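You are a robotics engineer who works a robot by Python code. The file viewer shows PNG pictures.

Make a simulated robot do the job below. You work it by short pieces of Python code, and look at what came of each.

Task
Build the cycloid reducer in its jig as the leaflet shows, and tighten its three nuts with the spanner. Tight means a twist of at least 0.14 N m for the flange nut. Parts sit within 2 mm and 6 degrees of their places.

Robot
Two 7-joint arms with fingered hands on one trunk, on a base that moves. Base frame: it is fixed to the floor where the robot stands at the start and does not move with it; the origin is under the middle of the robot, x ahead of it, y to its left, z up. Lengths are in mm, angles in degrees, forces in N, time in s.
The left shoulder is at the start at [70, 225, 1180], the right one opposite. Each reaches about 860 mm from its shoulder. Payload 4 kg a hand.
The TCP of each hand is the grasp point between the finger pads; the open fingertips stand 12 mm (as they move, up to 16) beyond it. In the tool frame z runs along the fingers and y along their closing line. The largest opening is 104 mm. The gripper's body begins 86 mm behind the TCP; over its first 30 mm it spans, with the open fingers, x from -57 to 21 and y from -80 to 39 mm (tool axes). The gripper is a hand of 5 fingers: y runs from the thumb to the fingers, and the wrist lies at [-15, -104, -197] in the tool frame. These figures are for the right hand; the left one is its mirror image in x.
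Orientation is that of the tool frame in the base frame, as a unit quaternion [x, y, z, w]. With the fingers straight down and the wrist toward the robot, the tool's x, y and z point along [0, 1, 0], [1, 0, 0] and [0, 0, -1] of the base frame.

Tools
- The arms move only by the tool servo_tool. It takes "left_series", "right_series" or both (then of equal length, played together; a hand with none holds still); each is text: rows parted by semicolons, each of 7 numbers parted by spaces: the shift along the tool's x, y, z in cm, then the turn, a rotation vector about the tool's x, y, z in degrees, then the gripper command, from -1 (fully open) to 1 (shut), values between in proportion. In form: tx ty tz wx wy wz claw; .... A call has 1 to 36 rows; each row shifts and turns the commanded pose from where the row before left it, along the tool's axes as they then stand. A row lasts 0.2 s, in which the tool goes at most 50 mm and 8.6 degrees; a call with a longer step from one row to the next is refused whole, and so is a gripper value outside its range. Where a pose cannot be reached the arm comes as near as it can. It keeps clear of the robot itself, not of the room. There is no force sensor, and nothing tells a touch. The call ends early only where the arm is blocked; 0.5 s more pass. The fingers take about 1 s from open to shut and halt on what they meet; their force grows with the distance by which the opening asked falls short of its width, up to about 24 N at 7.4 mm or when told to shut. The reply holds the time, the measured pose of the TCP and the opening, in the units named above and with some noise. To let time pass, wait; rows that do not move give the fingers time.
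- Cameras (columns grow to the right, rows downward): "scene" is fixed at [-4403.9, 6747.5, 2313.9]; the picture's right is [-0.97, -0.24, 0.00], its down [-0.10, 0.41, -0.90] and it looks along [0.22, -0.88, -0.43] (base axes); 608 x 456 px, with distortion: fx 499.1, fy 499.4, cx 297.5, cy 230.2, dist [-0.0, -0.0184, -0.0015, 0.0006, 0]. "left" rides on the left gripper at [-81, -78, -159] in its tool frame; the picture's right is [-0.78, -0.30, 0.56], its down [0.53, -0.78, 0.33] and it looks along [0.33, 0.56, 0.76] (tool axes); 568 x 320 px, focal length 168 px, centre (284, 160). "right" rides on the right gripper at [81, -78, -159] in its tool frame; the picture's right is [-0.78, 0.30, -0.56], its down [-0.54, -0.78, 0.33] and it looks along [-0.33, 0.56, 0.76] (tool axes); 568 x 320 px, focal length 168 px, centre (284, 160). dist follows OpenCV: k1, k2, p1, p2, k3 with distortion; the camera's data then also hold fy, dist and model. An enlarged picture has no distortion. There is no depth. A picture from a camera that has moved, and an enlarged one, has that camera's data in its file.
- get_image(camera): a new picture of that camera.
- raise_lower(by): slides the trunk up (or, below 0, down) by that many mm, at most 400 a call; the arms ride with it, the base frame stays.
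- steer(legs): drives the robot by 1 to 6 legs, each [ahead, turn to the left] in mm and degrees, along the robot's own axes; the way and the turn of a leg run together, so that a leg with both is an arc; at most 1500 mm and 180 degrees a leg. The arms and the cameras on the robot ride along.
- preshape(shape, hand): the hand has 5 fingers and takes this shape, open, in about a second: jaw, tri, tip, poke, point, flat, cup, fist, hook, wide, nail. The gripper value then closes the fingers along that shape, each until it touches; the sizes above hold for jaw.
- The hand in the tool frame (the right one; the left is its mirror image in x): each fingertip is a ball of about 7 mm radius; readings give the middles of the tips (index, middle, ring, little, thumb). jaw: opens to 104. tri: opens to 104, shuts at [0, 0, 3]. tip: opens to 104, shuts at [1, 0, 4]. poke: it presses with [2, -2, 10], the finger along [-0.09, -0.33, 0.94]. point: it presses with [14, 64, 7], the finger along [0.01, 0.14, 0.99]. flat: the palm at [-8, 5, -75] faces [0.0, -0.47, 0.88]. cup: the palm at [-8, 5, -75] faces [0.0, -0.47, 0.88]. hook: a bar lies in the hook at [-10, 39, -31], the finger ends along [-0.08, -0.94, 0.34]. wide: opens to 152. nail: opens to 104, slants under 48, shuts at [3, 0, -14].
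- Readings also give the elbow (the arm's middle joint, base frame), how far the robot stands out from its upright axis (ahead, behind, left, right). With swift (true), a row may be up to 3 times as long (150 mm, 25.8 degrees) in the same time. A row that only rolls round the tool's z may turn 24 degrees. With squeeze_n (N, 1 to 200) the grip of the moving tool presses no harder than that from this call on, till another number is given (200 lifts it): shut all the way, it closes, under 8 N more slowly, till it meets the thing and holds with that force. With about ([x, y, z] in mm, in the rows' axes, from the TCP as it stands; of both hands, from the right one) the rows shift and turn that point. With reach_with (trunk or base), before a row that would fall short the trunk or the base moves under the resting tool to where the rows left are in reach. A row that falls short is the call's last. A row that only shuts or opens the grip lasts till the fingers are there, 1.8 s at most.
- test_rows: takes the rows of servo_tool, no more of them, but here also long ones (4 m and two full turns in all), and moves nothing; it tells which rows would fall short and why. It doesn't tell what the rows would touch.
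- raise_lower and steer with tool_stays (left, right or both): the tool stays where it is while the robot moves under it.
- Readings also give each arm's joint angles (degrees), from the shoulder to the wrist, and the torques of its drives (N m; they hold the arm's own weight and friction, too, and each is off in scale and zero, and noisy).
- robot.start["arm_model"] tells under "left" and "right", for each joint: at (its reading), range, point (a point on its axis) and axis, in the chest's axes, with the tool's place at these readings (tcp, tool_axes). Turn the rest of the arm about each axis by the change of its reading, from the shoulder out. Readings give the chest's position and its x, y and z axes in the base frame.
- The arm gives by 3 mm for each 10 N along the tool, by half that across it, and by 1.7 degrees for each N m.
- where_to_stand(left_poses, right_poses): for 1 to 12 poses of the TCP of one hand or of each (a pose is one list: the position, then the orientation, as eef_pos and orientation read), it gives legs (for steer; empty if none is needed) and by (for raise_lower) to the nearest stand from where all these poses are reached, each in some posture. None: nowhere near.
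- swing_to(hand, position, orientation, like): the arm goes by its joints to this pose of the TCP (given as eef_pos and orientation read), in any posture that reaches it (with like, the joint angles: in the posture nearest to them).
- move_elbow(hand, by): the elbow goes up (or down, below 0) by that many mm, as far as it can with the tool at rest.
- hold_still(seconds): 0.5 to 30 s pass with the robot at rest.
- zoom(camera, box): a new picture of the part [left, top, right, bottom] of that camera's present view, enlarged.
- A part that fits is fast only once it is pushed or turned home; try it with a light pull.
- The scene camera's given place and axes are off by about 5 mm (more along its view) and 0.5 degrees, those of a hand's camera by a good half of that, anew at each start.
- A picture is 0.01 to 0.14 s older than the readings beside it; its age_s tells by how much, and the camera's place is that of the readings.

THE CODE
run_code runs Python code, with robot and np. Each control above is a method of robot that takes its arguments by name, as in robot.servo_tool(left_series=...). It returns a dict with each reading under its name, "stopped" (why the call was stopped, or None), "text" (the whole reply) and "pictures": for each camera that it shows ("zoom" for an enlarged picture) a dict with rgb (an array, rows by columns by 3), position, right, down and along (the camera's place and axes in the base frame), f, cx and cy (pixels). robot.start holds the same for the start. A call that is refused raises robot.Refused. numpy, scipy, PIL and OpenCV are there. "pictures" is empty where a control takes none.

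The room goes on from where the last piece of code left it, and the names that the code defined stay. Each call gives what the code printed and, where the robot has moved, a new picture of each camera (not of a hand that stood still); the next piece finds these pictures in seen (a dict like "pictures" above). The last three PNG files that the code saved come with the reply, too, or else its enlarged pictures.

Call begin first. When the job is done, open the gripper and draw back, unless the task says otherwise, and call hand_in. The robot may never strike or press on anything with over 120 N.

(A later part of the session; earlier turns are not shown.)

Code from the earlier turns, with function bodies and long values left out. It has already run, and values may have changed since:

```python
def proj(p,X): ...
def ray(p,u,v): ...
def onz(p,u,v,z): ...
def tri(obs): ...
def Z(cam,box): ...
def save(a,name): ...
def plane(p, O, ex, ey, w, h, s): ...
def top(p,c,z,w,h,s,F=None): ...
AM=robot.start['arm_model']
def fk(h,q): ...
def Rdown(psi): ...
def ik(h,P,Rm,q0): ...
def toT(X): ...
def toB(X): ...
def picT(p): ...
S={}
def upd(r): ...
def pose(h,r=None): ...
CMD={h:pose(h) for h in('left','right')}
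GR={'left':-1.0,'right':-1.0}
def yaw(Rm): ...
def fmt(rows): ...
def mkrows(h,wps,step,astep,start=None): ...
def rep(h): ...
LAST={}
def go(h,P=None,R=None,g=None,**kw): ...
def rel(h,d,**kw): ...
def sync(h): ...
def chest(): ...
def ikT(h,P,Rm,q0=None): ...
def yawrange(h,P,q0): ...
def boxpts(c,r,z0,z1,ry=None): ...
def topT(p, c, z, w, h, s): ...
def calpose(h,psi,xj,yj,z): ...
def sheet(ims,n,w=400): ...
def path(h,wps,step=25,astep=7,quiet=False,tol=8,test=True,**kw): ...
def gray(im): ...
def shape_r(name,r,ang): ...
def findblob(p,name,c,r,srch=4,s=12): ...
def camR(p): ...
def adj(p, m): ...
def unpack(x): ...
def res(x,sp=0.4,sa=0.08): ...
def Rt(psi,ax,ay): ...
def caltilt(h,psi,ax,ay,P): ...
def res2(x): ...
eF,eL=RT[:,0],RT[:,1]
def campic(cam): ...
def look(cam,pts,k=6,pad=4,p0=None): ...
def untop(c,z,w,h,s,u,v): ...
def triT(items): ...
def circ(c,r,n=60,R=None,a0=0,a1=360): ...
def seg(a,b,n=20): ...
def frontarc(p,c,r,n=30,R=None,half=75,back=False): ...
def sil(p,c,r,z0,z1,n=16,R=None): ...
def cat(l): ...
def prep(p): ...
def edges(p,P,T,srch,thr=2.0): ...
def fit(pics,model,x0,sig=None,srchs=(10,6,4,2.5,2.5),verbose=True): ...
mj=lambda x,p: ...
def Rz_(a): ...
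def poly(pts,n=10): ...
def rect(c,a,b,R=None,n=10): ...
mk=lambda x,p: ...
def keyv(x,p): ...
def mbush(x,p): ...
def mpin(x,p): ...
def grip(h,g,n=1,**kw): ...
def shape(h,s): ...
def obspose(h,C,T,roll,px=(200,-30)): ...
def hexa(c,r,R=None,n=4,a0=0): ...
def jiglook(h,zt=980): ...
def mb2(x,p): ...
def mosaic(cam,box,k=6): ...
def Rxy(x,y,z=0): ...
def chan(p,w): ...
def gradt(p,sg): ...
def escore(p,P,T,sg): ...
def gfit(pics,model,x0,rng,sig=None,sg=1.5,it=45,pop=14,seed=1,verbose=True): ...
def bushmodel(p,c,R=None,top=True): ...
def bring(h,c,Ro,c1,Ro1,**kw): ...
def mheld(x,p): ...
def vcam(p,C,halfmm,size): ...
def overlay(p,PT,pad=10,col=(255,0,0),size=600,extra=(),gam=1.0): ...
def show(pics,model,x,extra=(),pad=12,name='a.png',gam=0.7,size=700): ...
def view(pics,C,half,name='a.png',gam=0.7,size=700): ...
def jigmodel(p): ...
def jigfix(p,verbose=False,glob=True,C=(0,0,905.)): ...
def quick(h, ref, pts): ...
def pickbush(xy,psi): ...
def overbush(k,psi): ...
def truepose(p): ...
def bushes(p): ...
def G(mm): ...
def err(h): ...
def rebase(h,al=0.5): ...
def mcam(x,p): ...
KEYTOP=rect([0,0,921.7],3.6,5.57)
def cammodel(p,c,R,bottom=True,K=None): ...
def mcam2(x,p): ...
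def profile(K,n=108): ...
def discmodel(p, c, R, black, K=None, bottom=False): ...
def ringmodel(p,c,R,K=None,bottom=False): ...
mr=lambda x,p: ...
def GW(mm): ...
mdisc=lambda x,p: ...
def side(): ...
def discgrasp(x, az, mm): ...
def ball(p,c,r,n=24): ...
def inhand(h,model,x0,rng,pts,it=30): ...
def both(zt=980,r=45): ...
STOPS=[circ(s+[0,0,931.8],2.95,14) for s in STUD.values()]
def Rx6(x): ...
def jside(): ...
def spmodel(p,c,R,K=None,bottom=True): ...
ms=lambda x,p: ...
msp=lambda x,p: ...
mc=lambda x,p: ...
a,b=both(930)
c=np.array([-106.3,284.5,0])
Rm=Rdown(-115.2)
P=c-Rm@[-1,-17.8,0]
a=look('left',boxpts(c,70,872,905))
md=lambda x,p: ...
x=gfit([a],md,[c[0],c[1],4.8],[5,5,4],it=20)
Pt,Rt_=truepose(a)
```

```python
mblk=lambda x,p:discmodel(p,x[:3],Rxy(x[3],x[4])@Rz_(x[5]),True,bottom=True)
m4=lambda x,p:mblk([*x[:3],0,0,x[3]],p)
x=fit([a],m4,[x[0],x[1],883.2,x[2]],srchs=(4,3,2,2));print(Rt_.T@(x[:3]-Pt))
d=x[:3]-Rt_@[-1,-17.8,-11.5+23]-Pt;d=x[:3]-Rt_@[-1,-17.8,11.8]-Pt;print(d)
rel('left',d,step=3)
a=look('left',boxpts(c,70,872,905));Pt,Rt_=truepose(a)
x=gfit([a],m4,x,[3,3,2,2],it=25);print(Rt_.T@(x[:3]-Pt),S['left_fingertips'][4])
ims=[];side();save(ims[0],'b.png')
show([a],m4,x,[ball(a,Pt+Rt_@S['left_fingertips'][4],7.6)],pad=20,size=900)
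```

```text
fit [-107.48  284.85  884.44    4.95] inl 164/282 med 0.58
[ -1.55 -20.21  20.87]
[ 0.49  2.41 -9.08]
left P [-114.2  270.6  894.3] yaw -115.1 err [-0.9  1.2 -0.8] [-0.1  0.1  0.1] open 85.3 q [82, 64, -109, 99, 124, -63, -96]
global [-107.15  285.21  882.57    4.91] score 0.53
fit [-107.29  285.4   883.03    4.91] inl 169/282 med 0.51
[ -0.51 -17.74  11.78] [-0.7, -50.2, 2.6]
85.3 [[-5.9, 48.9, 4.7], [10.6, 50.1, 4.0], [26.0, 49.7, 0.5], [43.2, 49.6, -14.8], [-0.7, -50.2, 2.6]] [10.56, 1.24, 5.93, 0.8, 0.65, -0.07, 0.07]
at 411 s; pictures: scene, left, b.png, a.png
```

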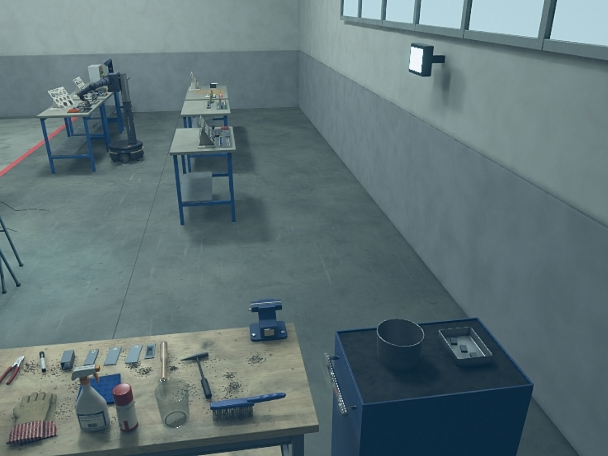

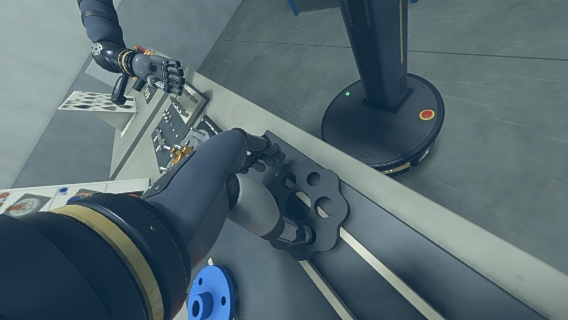

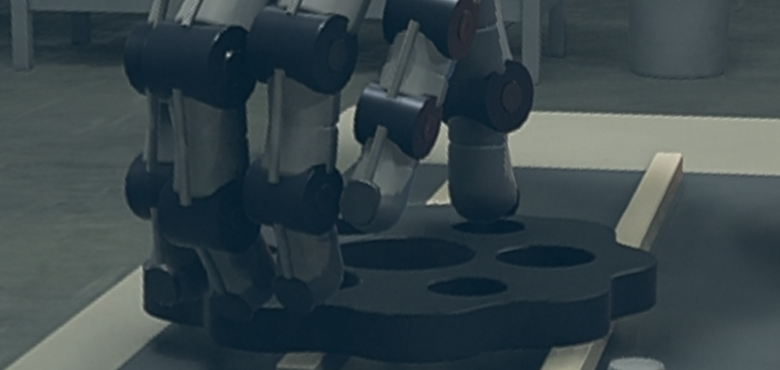

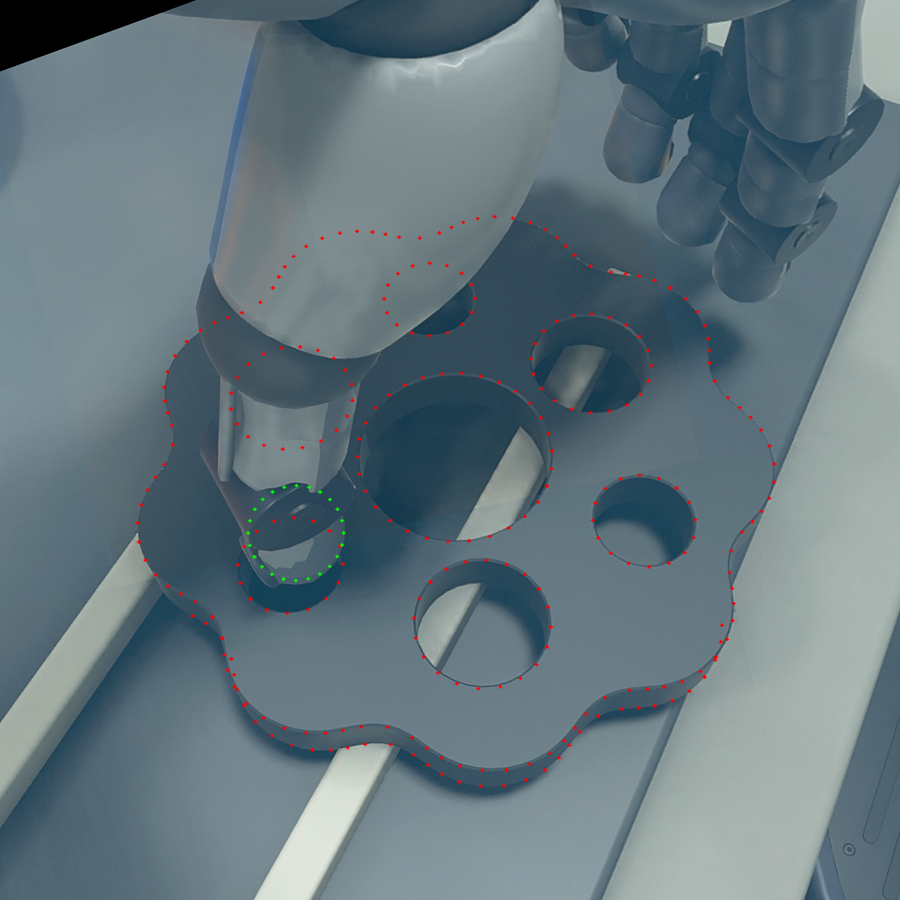

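```python
ims=[]
def relpose(model,x,rng,it=25):
    a=look('left',boxpts(x[:2],70,x[2]-12,x[2]+20));Pt,Rt_=truepose(a)
    x=gfit([a],model,x,rng,it=it,verbose=False);off=Rt_.T@(x[:3]-Pt);print('x',x,'off',off,'inl %.2f'%LAST['inl']);return a,x,off
rel('left',[0,0,-7],step=1.5);a,x,off=relpose(m4,x,[3,3,2,2]);side()
assert off[2]<6.3,'caught'
rel('left',[0,0,-6.2],step=1.5);a,x,off=relpose(m4,x,[3,3,2,2]);side()
assert off[2]<0.3,'caught'
grip('left',G(80),1,squeeze_n=200);grip('left',G(65),3);side()
rel('left',[0,0,5],step=1.5,quiet=True);assert S['left_opening']>71
rel('left',[0,0,8],step=2,quiet=True);side()
a,x,off=relpose(mblk,[x[0]-1,x[1]-2,x[2]+13,0,0,x[3]],[5,5,5,5,5,6],45)
save(sheet(ims,2,780),'b.png');show([a],mblk,x,pad=20,size=800)
```

```text
left P [-111.3  269.9  888. ] yaw -115.1 err [ 2.   0.6 -0.1] [-0.1  0.1  0.1] open 85.3 q [81, 63, -109, 98, 124, -63, -97]
x [-106.25  285.69  882.7     4.96] off [ -0.97 -16.17   5.11] inl 0.57
85.3 [[-5.9, 48.9, 4.7], [10.6, 50.1, 4.0], [26.0, 49.7, 0.5], [43.2, 49.6, -14.8], [-0.7, -50.2, 2.6]] [10.4, 1.31, 5.91, 0.91, 0.76, -0.1, 0.04]
left P [-113.5  270.4  882.6] yaw -115.1 err [-0.2  1.   0.7] [-0.1  0.1  0.1] open 85.4 q [81, 63, -109, 97, 123, -62, -98]
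x [-105.44  285.47  883.55    4.91] off [ -0.78 -16.64  -0.79] inl 0.56
85.4 [[-5.9, 48.9, 4.7], [10.6, 50.1, 4.0], [26.0, 49.7, 0.5], [43.2, 49.6, -14.8], [-0.7, -50.2, 2.6]] [10.25, 1.45, 5.92, 0.85, 0.68, -0.02, 0.03]
78.1 [[-5.7, 46.6, 4.2], [10.8, 46.1, 3.9], [27.8, 41.0, -1.0], [42.1, 43.2, -12.7], [-0.6, -42.8, 4.2]] [10.67, 1.85, 6.09, 0.93, 0.79, -0.01, 0.07]
77.6 [[-5.4, 47.4, 4.7], [10.8, 46.1, 3.9], [27.8, 41.0, -1.0], [42.1, 43.2, -12.7], [-0.6, -42.8, 4.2]] [12.62, 1.28, 7.22, 1.36, 1.11, -0.31, 0.14]
x [-108.79  282.75  896.32    0.91    1.25    5.  ] off [ -0.75 -12.49  -0.84] inl 0.60
at 418 s; pictures: scene, left, b.png, a.png
```

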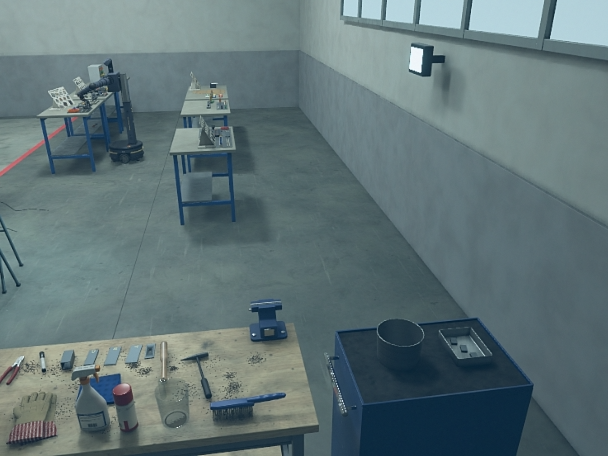

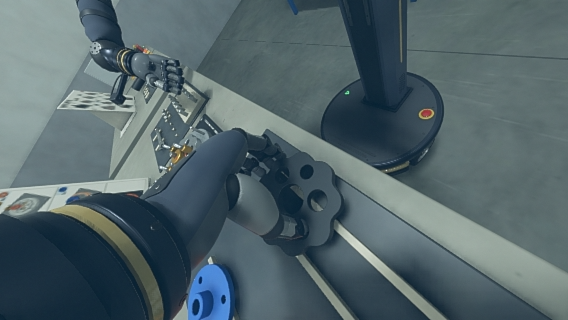

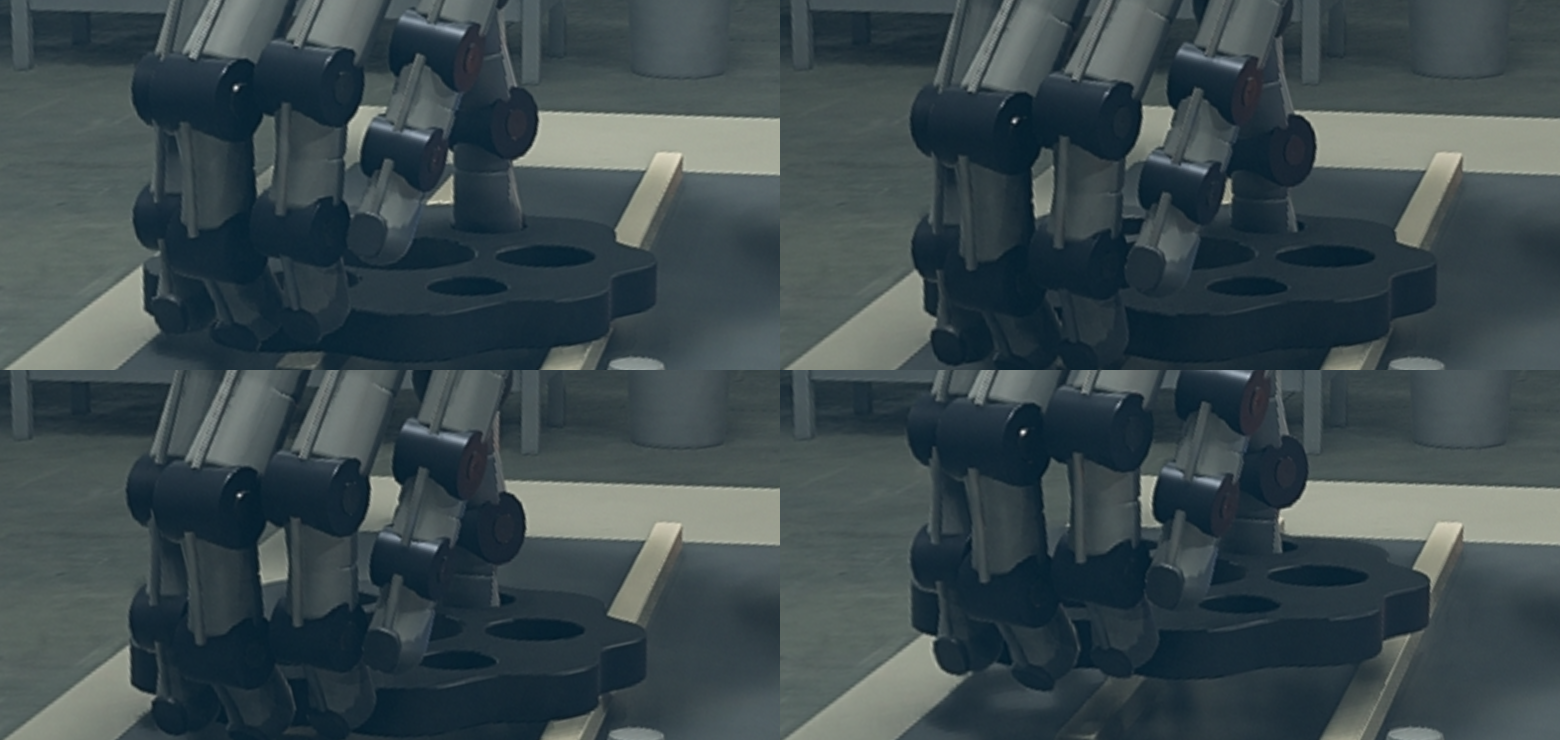

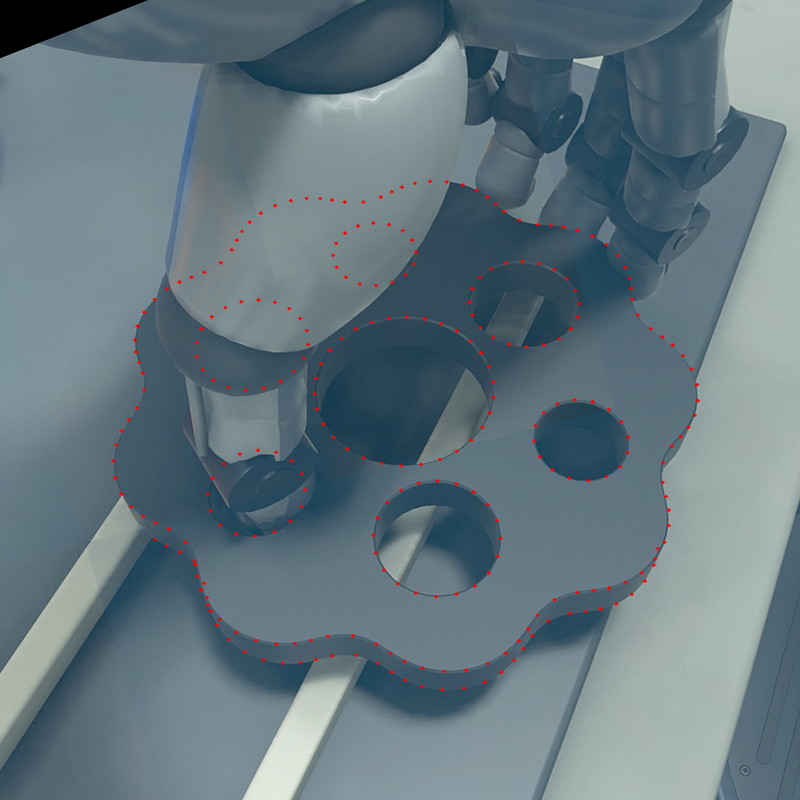

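```python
rel('left',[0,0,66],step=8,quiet=True)
Rm=Rdown(-90.1);P=np.array([0,2,0])-Rm@[off[0],off[1],0]
path('left',[(P+[0,0,962],Rm,GR['left']),(P+[0,0,948],Rm,GR['left'])],step=14,astep=3.5)
a,b=both(960,60)
x=gfit([a,b],mblk,[0,2,948,0,0,30],[4,4,4,4,4,4],it=40)
show([a,b],mblk,x,STOPS,size=780)
```

```text
left P [  2.2  -9.3 948. ] yaw -89.9 err [1.4 1.2 0. ] [-0.  -0.1  0.2] open 77.7 q [88, 24, -108, 86, 116, -41, -44]
fix [ 1.26  1.15  1.28 -0.04 -0.09  0.05] 0.61 [ 1.43 -0.87 -0.02 -0.05 -0.02  0.01] 0.70
global [  2.7    2.65 948.29   0.01   0.19  30.23] score 0.40
fit [  2.77   2.53 948.43   0.16  -0.1   30.34] inl 222/564 med 0.65
at 426 s; pictures: scene, left, a.png
```

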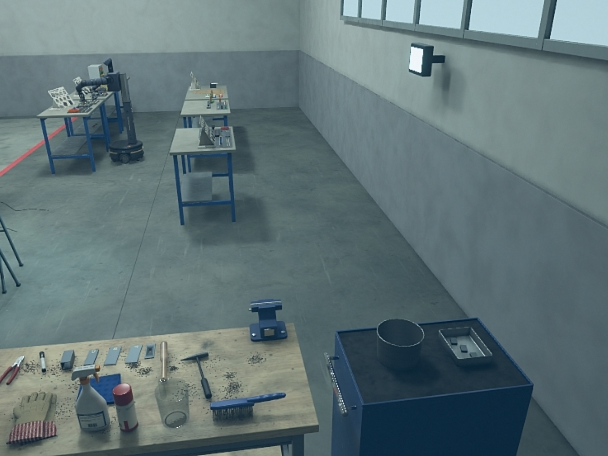

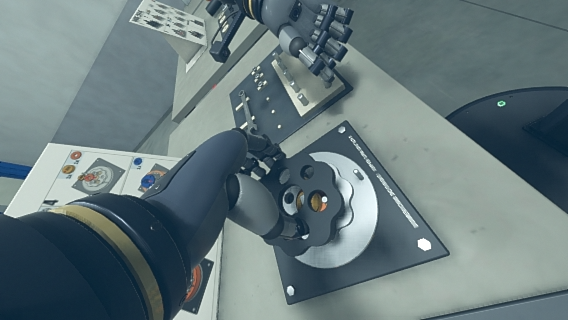

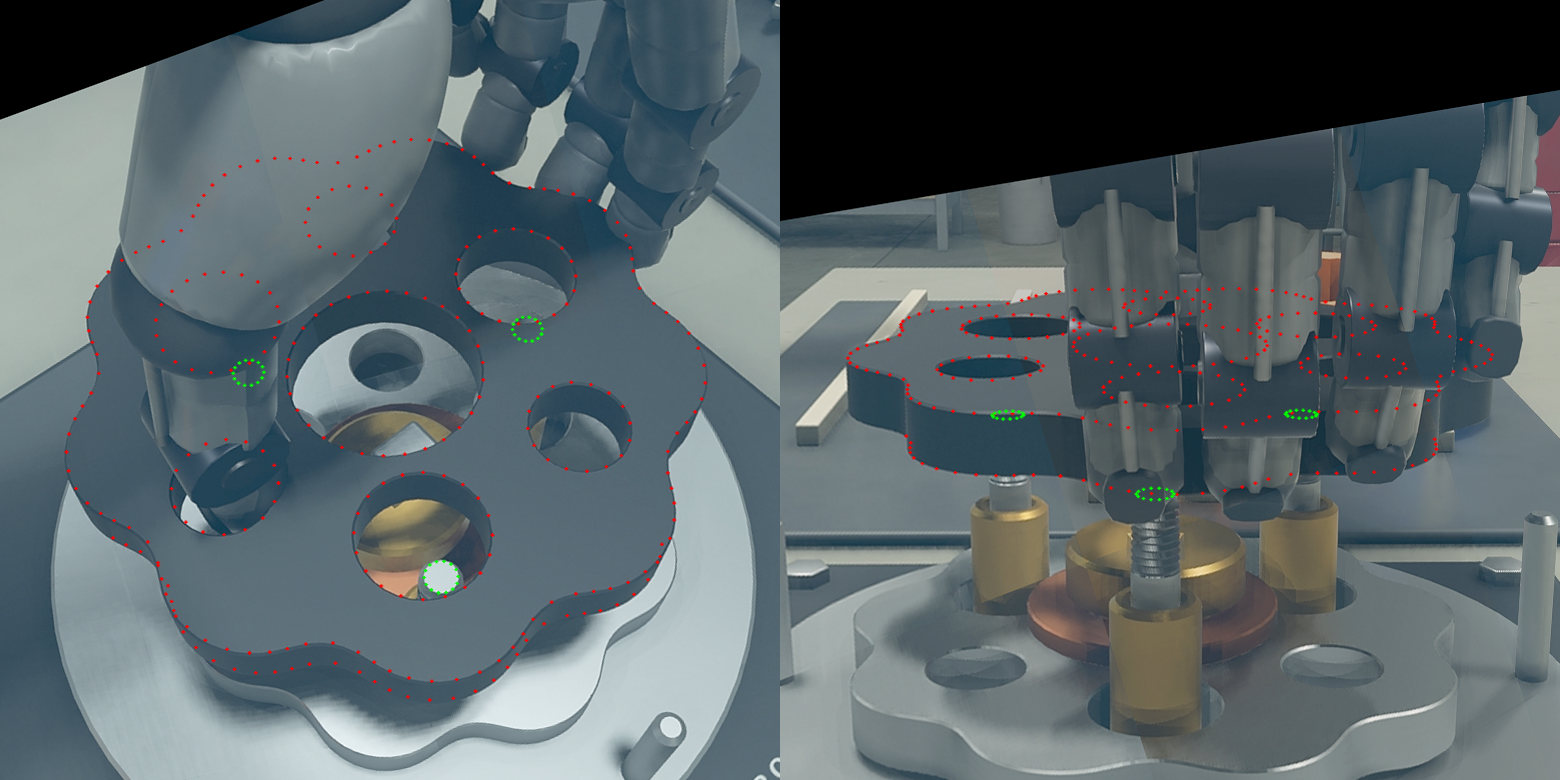

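```python
bring('left',x[:3],Rx6(x),[0,2.6,945],Rz_(30),step=3,astep=1.5);rebase('left',0.6)
rel('left',[0,0,-18.5],step=3.5,quiet=True)
a,b=both(935,60)
x=gfit([a,b],mblk,[0,2.6,926.5,0,0,30],[3,3,3,3,3,3],it=35)
show([a,b],mblk,x,STOPS,size=780)
```

```text
left P [ -0.8  -9.9 943.7] yaw -90.2 err [ 1.3  0.5 -0.9] [ 0.4 -0.1  0.3] open 77.7 q [88, 24, -108, 86, 116, -40, -44]
fix [ 0.34  1.03 -1.77  0.   -0.01  0.02] 0.62 [ 0.99 -0.97 -1.27 -0.08  0.03 -0.  ] 0.78
global [ -0.58   2.21 925.2    0.06   0.17  29.87] score 0.40
fit [ -0.72   2.05 925.38   0.22  -0.05  29.75] inl 216/564 med 0.65
at 428 s; pictures: scene, left, a.png
```

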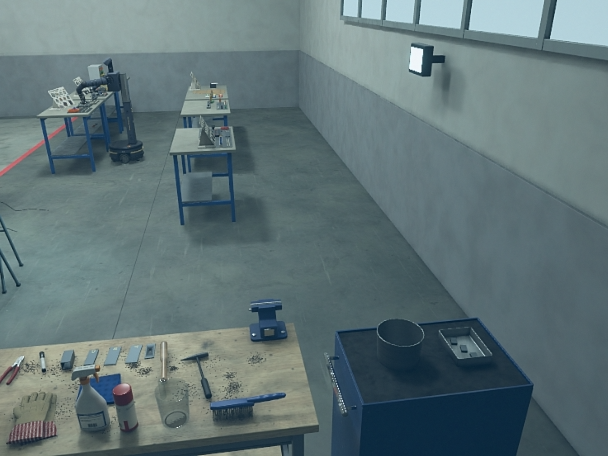

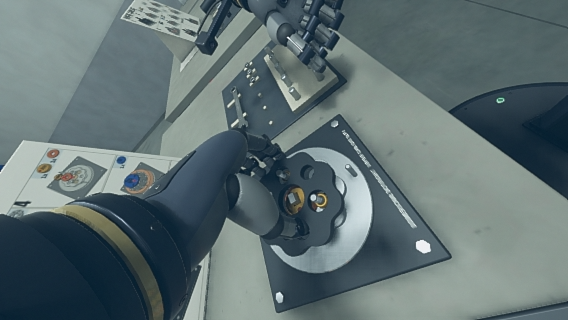

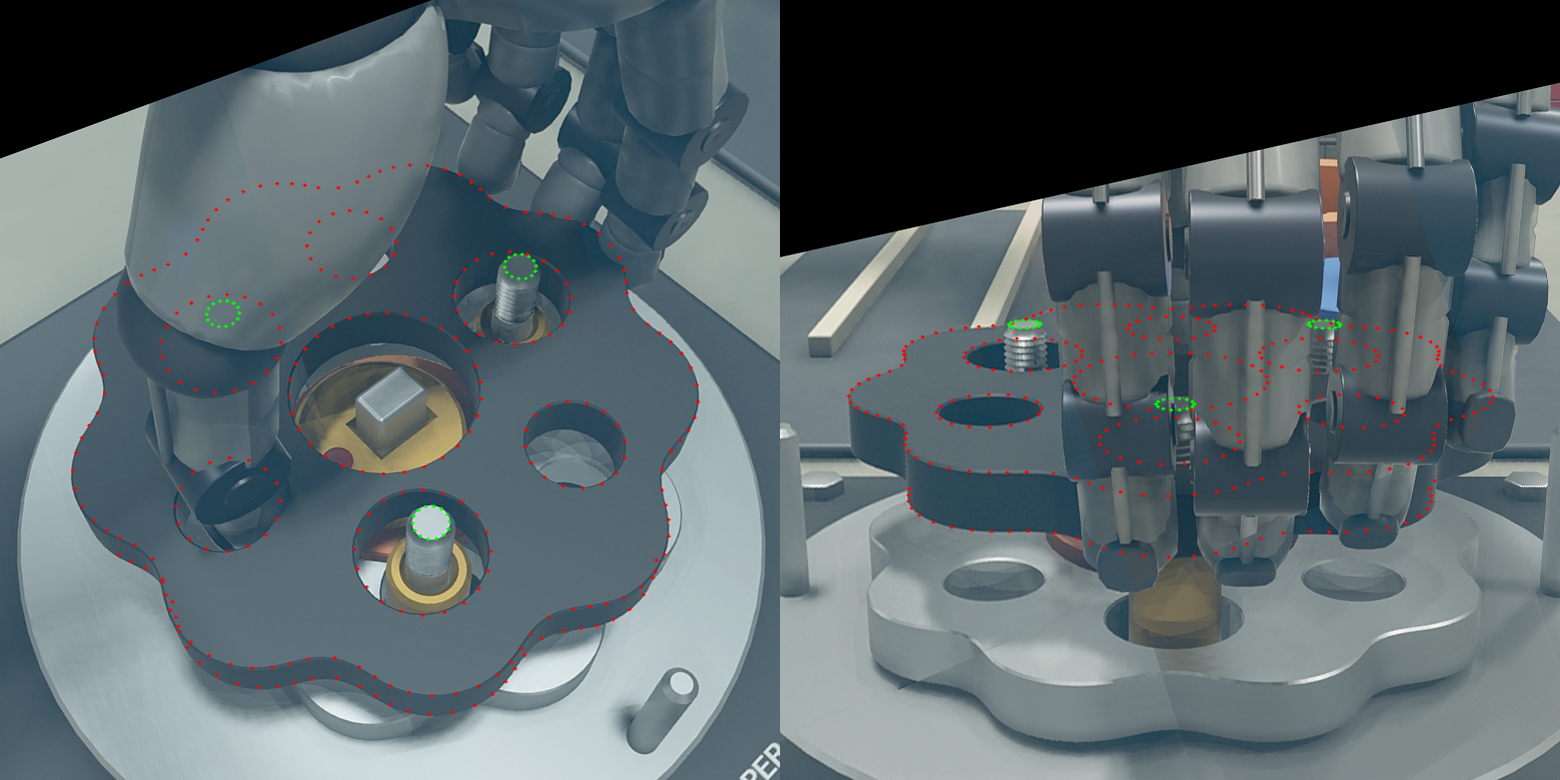

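```python
rel('left',[0.7,0.65,-0.5],step=1,quiet=True);rel('left',[0,0,-10.5],step=1.5)
a,b=both(935,60)
x=gfit([a,b],mblk,[0,2.8,914.5,0,0,30],[2,2,4,5,5,3],it=35);print(S['left_fingertips'])
show([a,b],mblk,x,STOPS,size=780)
```

```text
left P [ -0.8  -8.1 915.5] yaw -90.6 err [-0.5  1.7  0.9] [ 0.   0.  -0.3] open 77.7 q [84, 24, -108, 84, 115, -39, -46]
fix [ 0.01 -0.13  0.56  0.04 -0.09 -0.03] 0.64 [ 0.97 -0.96 -1.23 -0.08  0.04  0.01] 0.74
global [ -0.48   3.58 914.26   0.11   0.07  30.44] score 0.40
fit [ -0.64   3.47 914.34   0.11  -0.14  30.31] inl 200/564 med 0.71
[[-5.2, 47.1, 3.9], [10.8, 45.6, 4.5], [27.8, 41.0, -1.0], [42.1, 43.2, -12.7], [-0.8, -43.1, 3.9]]
at 430 s; pictures: scene, left, a.png
```

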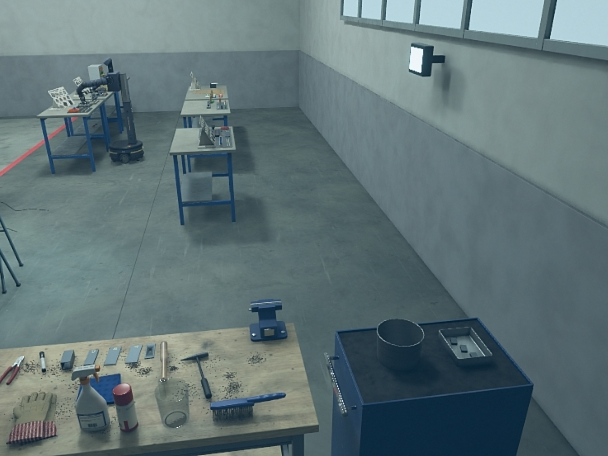

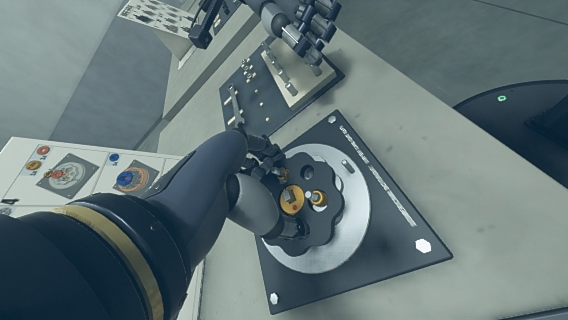

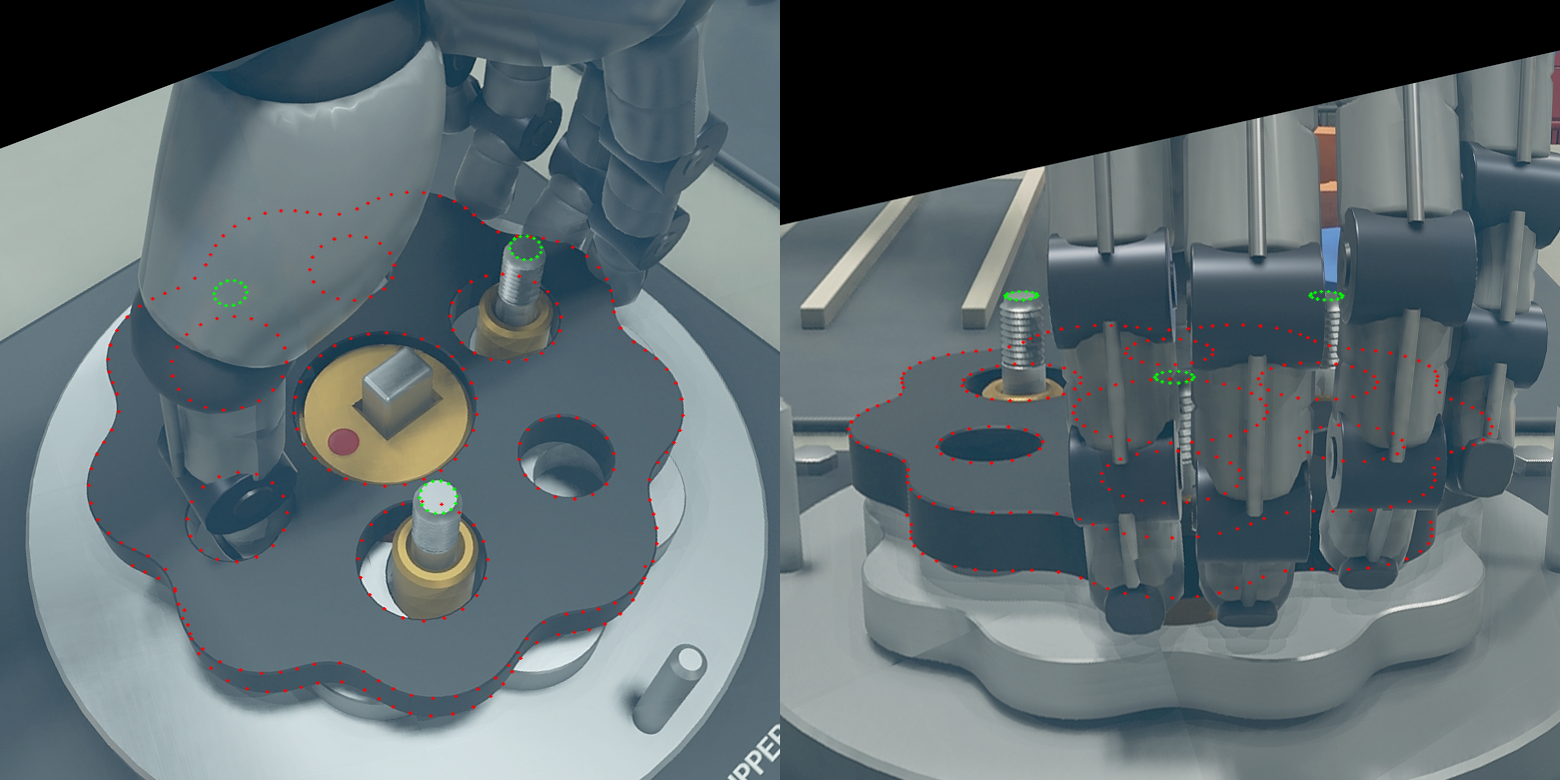

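```python
rel('left',[0.5,-0.4,-2.6],step=1,quiet=True)
P,Rm=CMD['left'];yv=Rm[:,1]
path('left',[(P,Rm,G(75)),(P+yv*1.2,Rm,G(79)),(P+yv*2.8,Rm,G(82)),(P+yv*4.2,Rm,G(85))],step=5);grip('left',G(85),2);print(S['left_fingertips'])
ims=[];jside()
rel('left',[0,0,6],step=1.5);jside()
rel('left',[0,0,9],step=2);jside()
save(sheet(ims,2,780),'b.png')
a1=quick('left',a,boxpts([0,0],62,885,932));b1=quick('right',b,boxpts([0,0],62,885,932))
x=gfit([a1,b1],mblk,[0,3,911,0,0,30],[2,2,4,5,5,3],it=30)
show([a1,b1],mblk,x,STOPS,size=780)
```

```text
left P [  0.9 -12.5 913. ] yaw -90.6 err [0.7 1.9 1. ] [ 0.1 -0.1 -0.3] open 86.5 q [84, 23, -108, 83, 114, -39, -46]
[[-4.6, 47.4, 5.4], [10.9, 49.9, 4.1], [28.4, 43.3, 0.0], [42.1, 43.2, -12.7], [-0.7, -47.2, 3.2]]
left P [  0.3 -13.4 918.4] yaw -90.5 err [0.2 1.1 0.4] [ 0.1 -0.1 -0.2] open 83.9 q [84, 23, -108, 83, 114, -40, -46]
left P [  0.1 -12.7 926.9] yaw -90.5 err [-0.1  1.7 -0.1] [ 0.2 -0.2 -0.2] open 86.1 q [87, 23, -109, 84, 116, -39, -46]
global [  0.66   1.9  909.36   0.12  -0.11  31.2 ] score 0.36
fit [  0.78   1.89 909.37   0.23  -0.13  31.05] inl 200/564 med 0.70
at 436 s; pictures: scene, left, b.png, a.png
```

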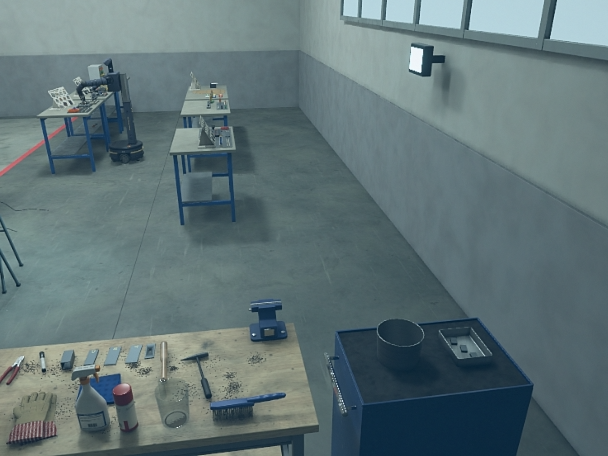

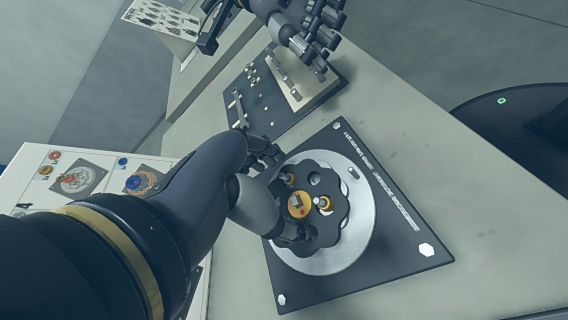

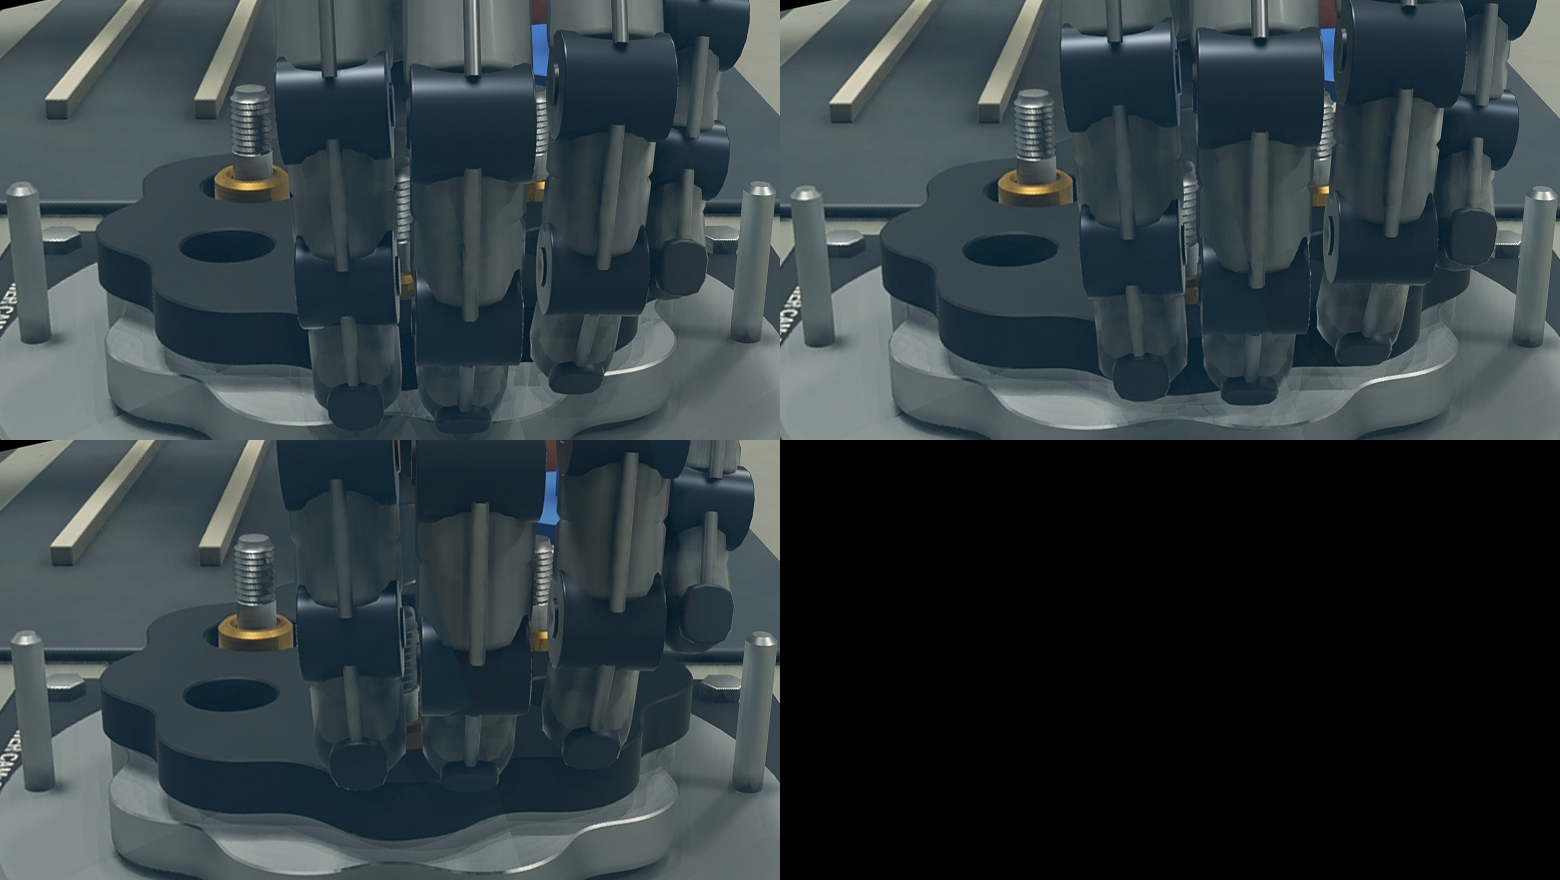

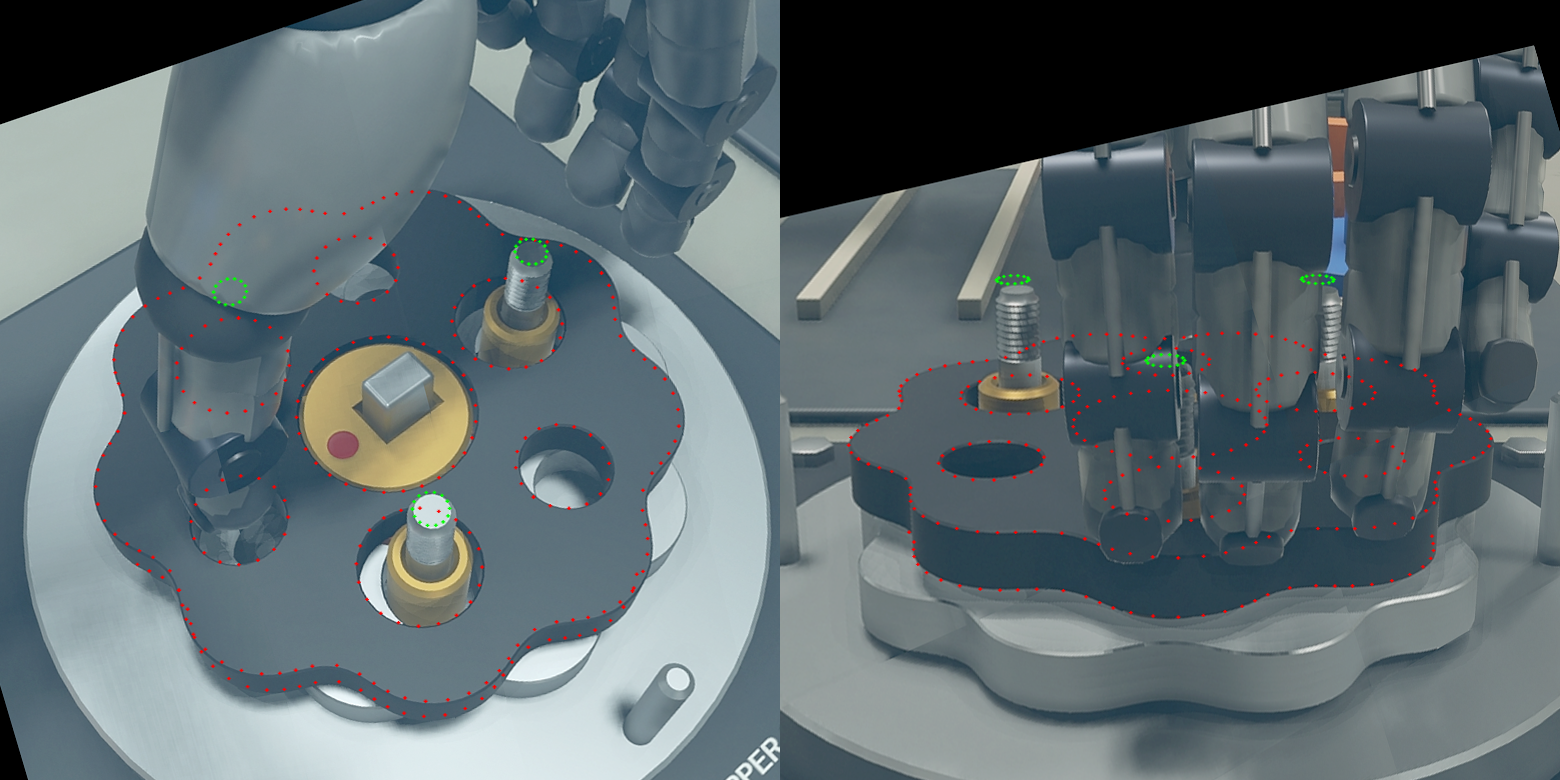

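```python
rel('left',[0,0,60],step=12)
go('left',[-30,130,990],-20)
a,b=both(930,60)
x=gfit([a,b],mblk,[0,3,911,0,0,30],[2,2,2,2,2,3],it=30);XBLK=x.copy()
show([a,b],mblk,x,STOPS,size=780)
def margin(h,q):
    rg=np.array(AM[h]['range']);return np.min(np.minimum(q-rg[:,0],rg[:,1]-q))
def ikat(h,P,Rm,base,q0):
    c=np.array([base[0],base[1],base[2]]);Rc=Rz_(base[3])
    return ik(h,Rc.T@(np.asarray(P,float)-c),Rc.T@Rm,np.array(q0,float))
for az in(55,45,30):
  for base in([-480,130,1230,0],[-480,200,1230,0],[-520,130,1230,0],[-480,130,1230,10]):
    out=[]
    for h,aa,q0 in(('left',az,[85,40,-108,86,120,-50,-80]),('right',az+180,[80,20,-100,100,-110,60,-150])):
        u=np.array([np.cos(np.radians(aa)),np.sin(np.radians(aa)),0])
        for cc in([55,404,891],[55,404,960],[0,0,960],[0,0,922]):
            q,e=ikat(h,np.array(cc)+69.5*u,Rdown(aa+180),base,q0);out.append('%s%.0f'%('X' if e>1 else '',margin(h,q) if e<1 else e))
    print(az,base,out)
```

```text
left P [ -0.8 -13.9 987.4] yaw -90.5 err [-0.9  0.5  0.4] [ 0.2 -0.2 -0.2] open 86.9 q [94, 25, -107, 88, 119, -44, -42]
left P [-31.1 131.1 990.3] yaw -20.0 err [-1.1  1.1  0.3] [-0.3 -0.2  0. ] open 86.9 q [105, 48, -119, 124, 49, -52, 74]
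fix [-0.21  1.1   0.81  0.07  0.03 -0.09] 0.97 [ 0.27 -1.67 -0.19 -0.04 -0.02  0.02] 0.77
global [  0.41   2.02 911.1    0.24  -0.04  30.87] score 0.68
fit [  0.48   1.99 911.13   0.28  -0.11  30.91] inl 363/564 med 0.65
55 [-480, 130, 1230, 0] ['20', '17', '29', '29', '18', '19', 'X3', '3']
55 [-480, 200, 1230, 0] ['27', '23', '17', '15', '29', '29', 'X41', 'X33']
55 [-520, 130, 1230, 0] ['X15', 'X5', '23', '21', '16', '17', 'X14', 'X8']
55 [-480, 130, 1230, 10] ['X13', 'X4', '11', '10', '31', '32', 'X10', 'X3']
45 [-480, 130, 1230, 0] ['12', '10', '22', '21', '16', '16', '14', '17']
45 [-480, 200, 1230, 0] ['19', '16', '6', '3', '28', '29', 'X4', '3']
45 [-520, 130, 1230, 0] ['X27', 'X18', '11', '4', '14', '15', '11', '13']
45 [-480, 130, 1230, 10] ['X25', 'X16', 'X6', 'X10', '28', '29', '8', '10']
30 [-480, 130, 1230, 0] ['X8', '3', '6', 'X2', '10', '11', '8', '10']
30 [-480, 200, 1230, 0] ['5', '7', 'X30', 'X33', '23', '23', '10', '12']
30 [-520, 130, 1230, 0] ['X39', 'X31', 'X27', 'X31', '9', '10', '16', '18']
30 [-480, 130, 1230, 10] ['X38', 'X29', 'X40', 'X44', '22', '23', 'X9', '4']
at 440 s; pictures: scene, left, a.png
```

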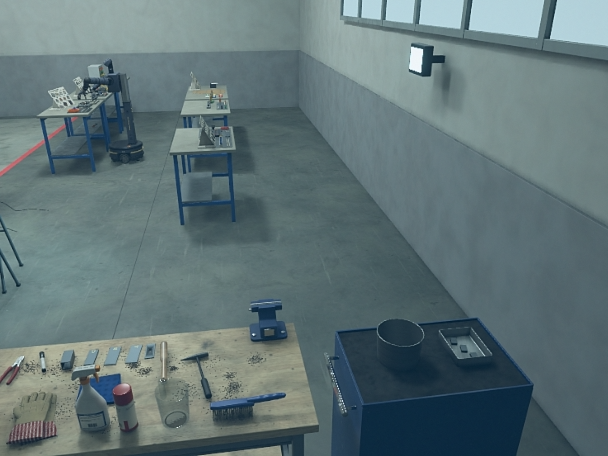

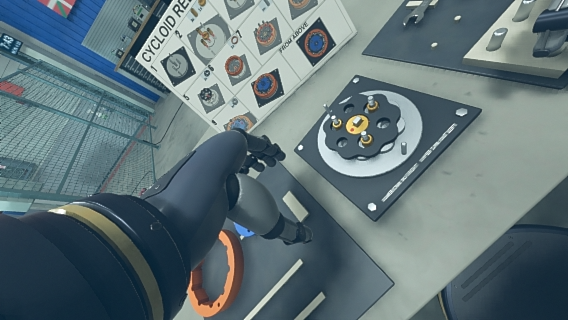

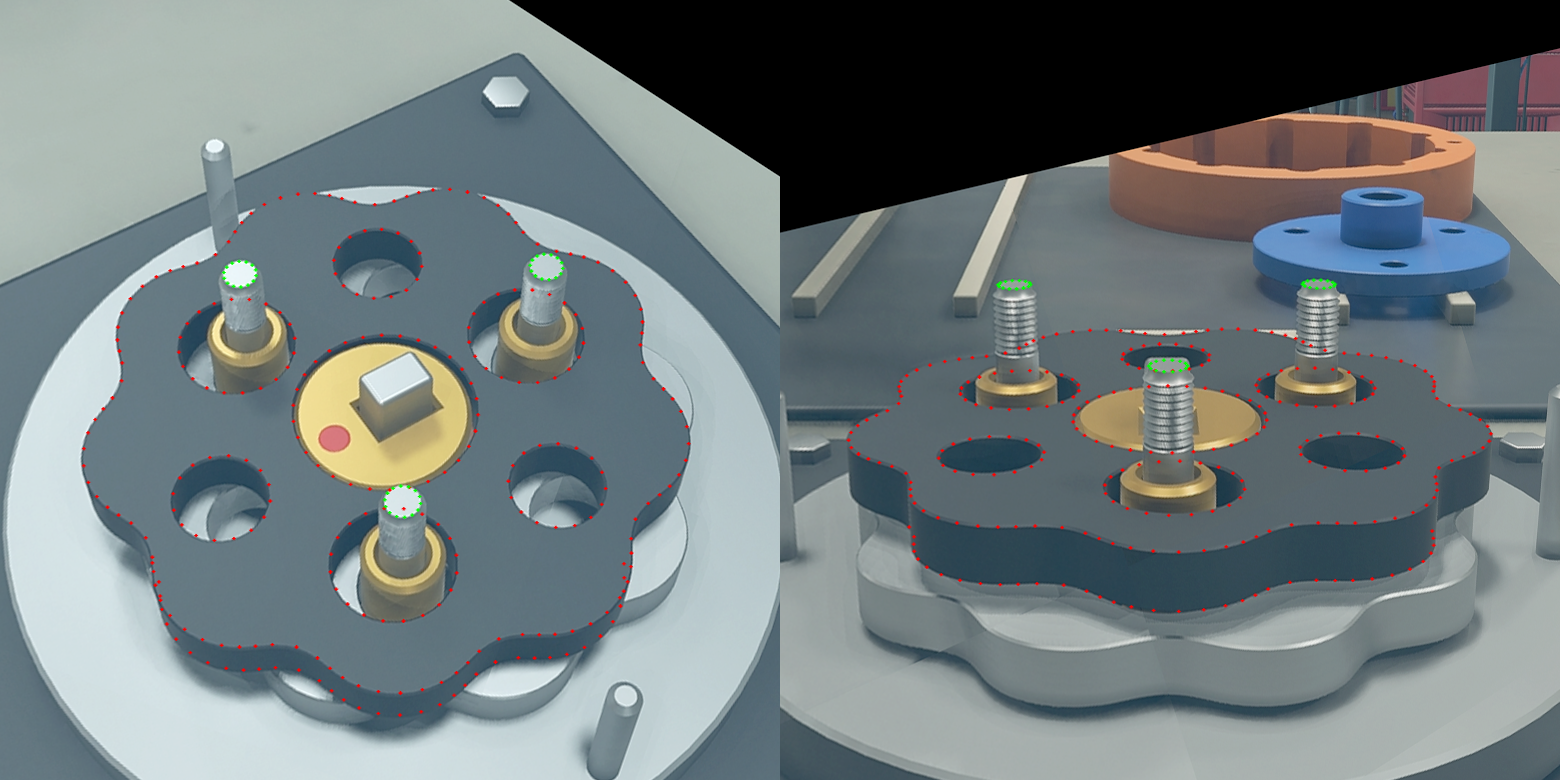

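```python
res_=[]
for az in(54,36):
  for bf in(-460,-485):
   for bl in(60,90,120):
    for cz in(1180,1260):
     for hd in(0,-8):
      base=[bf,bl,cz,hd];out=[]
      for h,aa,q0 in(('left',az,[85,40,-108,86,120,-50,-80]),('right',az+180,[80,20,-100,100,-110,60,-150])):
        u=np.array([np.cos(np.radians(aa)),np.sin(np.radians(aa)),0])
        for cc in([55,404,891],[0,0,940]):
            q,e=ikat(h,np.array(cc)+69.5*u,Rdown(aa+180),base,q0);out.append(margin(h,q) if e<1 else -e)
      res_.append((min(out),az,base,np.round(out)))
for r_ in sorted(res_,key=lambda r:-r[0])[:16]:print(r_[1:])
```

```text
(54, [-460, 90, 1260, 0], array([20., 37., 11., 13.]))
(36, [-460, 120, 1260, 0], array([12., 19., 11., 10.]))
(54, [-460, 90, 1180, 0], array([16., 35., 12.,  9.]))
(54, [-460, 60, 1180, 0], array([13., 35.,  6., 13.]))
(54, [-460, 120, 1260, 0], array([23., 32., 16.,  5.]))
(36, [-460, 90, 1180, 0], array([ 7., 27.,  6.,  5.]))
(54, [-485, 90, 1180, 0], array([11., 32., 11.,  5.]))
(36, [-460, 120, 1180, 0], array([10., 21., 11.,  5.]))
(54, [-460, 60, 1260, 0], array([15., 41.,  5., 18.]))
(54, [-485, 120, 1260, 0], array([16., 29., 15.,  3.]))
(54, [-460, 120, 1260, -8], array([28., 41.,  6.,  3.]))
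(54, [-460, 120, 1180, -8], array([23., 37.,  7.,  3.]))
(54, [-460, 120, 1180, 0], array([20., 33., 17.,  3.]))
(54, [-485, 120, 1260, -8], array([24., 40.,  4.,  3.]))
(54, [-485, 60, 1180, 0], array([-1., 34.,  5., 12.]))
(54, [-485, 120, 1180, 0], array([15., 30., 17., -2.]))
at 440 s; pictures: none, as the robot has not moved
```

```python
go('left',[-60,320,1040],-60)
Pw,Rw=CMD['right']
path('right',[(Pw+[0,-80,70],Rw,-1),([-40,-230,1040],Rdown(0),-1)],step=25,astep=6)
shape('right','tri');shape('left','tri')
def basepose():
    v=S['robot x, y, heading'];return toT([v[0],v[1],0])[:2],v[2]-np.degrees(np.arctan2(eF[1],eF[0]))
def drive(F_,L_,hd=0):
    p,h0=basepose();d=np.array([F_,L_])-p;a_=np.degrees(np.arctan2(d[1],d[0]));dist=np.linalg.norm(d)
    if abs(a_)>100:a_-=180*np.sign(a_);dist=-dist
    r=upd(robot.steer(legs=[[0,float(a_-h0)],[float(dist),0],[0,float(hd-a_)]]))
    for h in CMD:CMD[h]=truepose(campic(h))
    print(basepose(),chest()[0]);return r
print(basepose())
r=drive(-468,92)
rep('left');rep('right')
```

```text
left P [ -60.6  320.9 1040. ] yaw -59.9 err [-0.6  0.9  0. ] [-0.2 -0.4  0.1] open 86.9 q [111, 81, -114, 110, 114, -54, -40]
right P [ -39.5 -229.5 1039.6] yaw 0.1 err [ 0.5  0.5 -0.4] [-0.2  0.1  0.1] open 96.1 q [104, 64, -107, 130, -124, 70, -106]
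(array([-521.3 ,   -0.79]), np.float64(0.0968359488500461))
(array([-465.34,   93.36]), np.float64(0.8968359488500468)) [-465.34   91.84 1245.2 ]
left P [ -10.3  417.8 1040.3] yaw -59.8 err [-0.3 -0.7 -0.8] [0.1 0.2 0.1] open 97.2 q [110, 81, -114, 110, 114, -55, -40]
right P [  17.2 -132.3 1040. ] yaw 0.7 err [ 0.8  1.  -0.5] [-0.  -0.1  0.1] open 98.2 q [105, 64, -108, 130, -124, 69, -106]
at 456 s; pictures: scene, right, left
```

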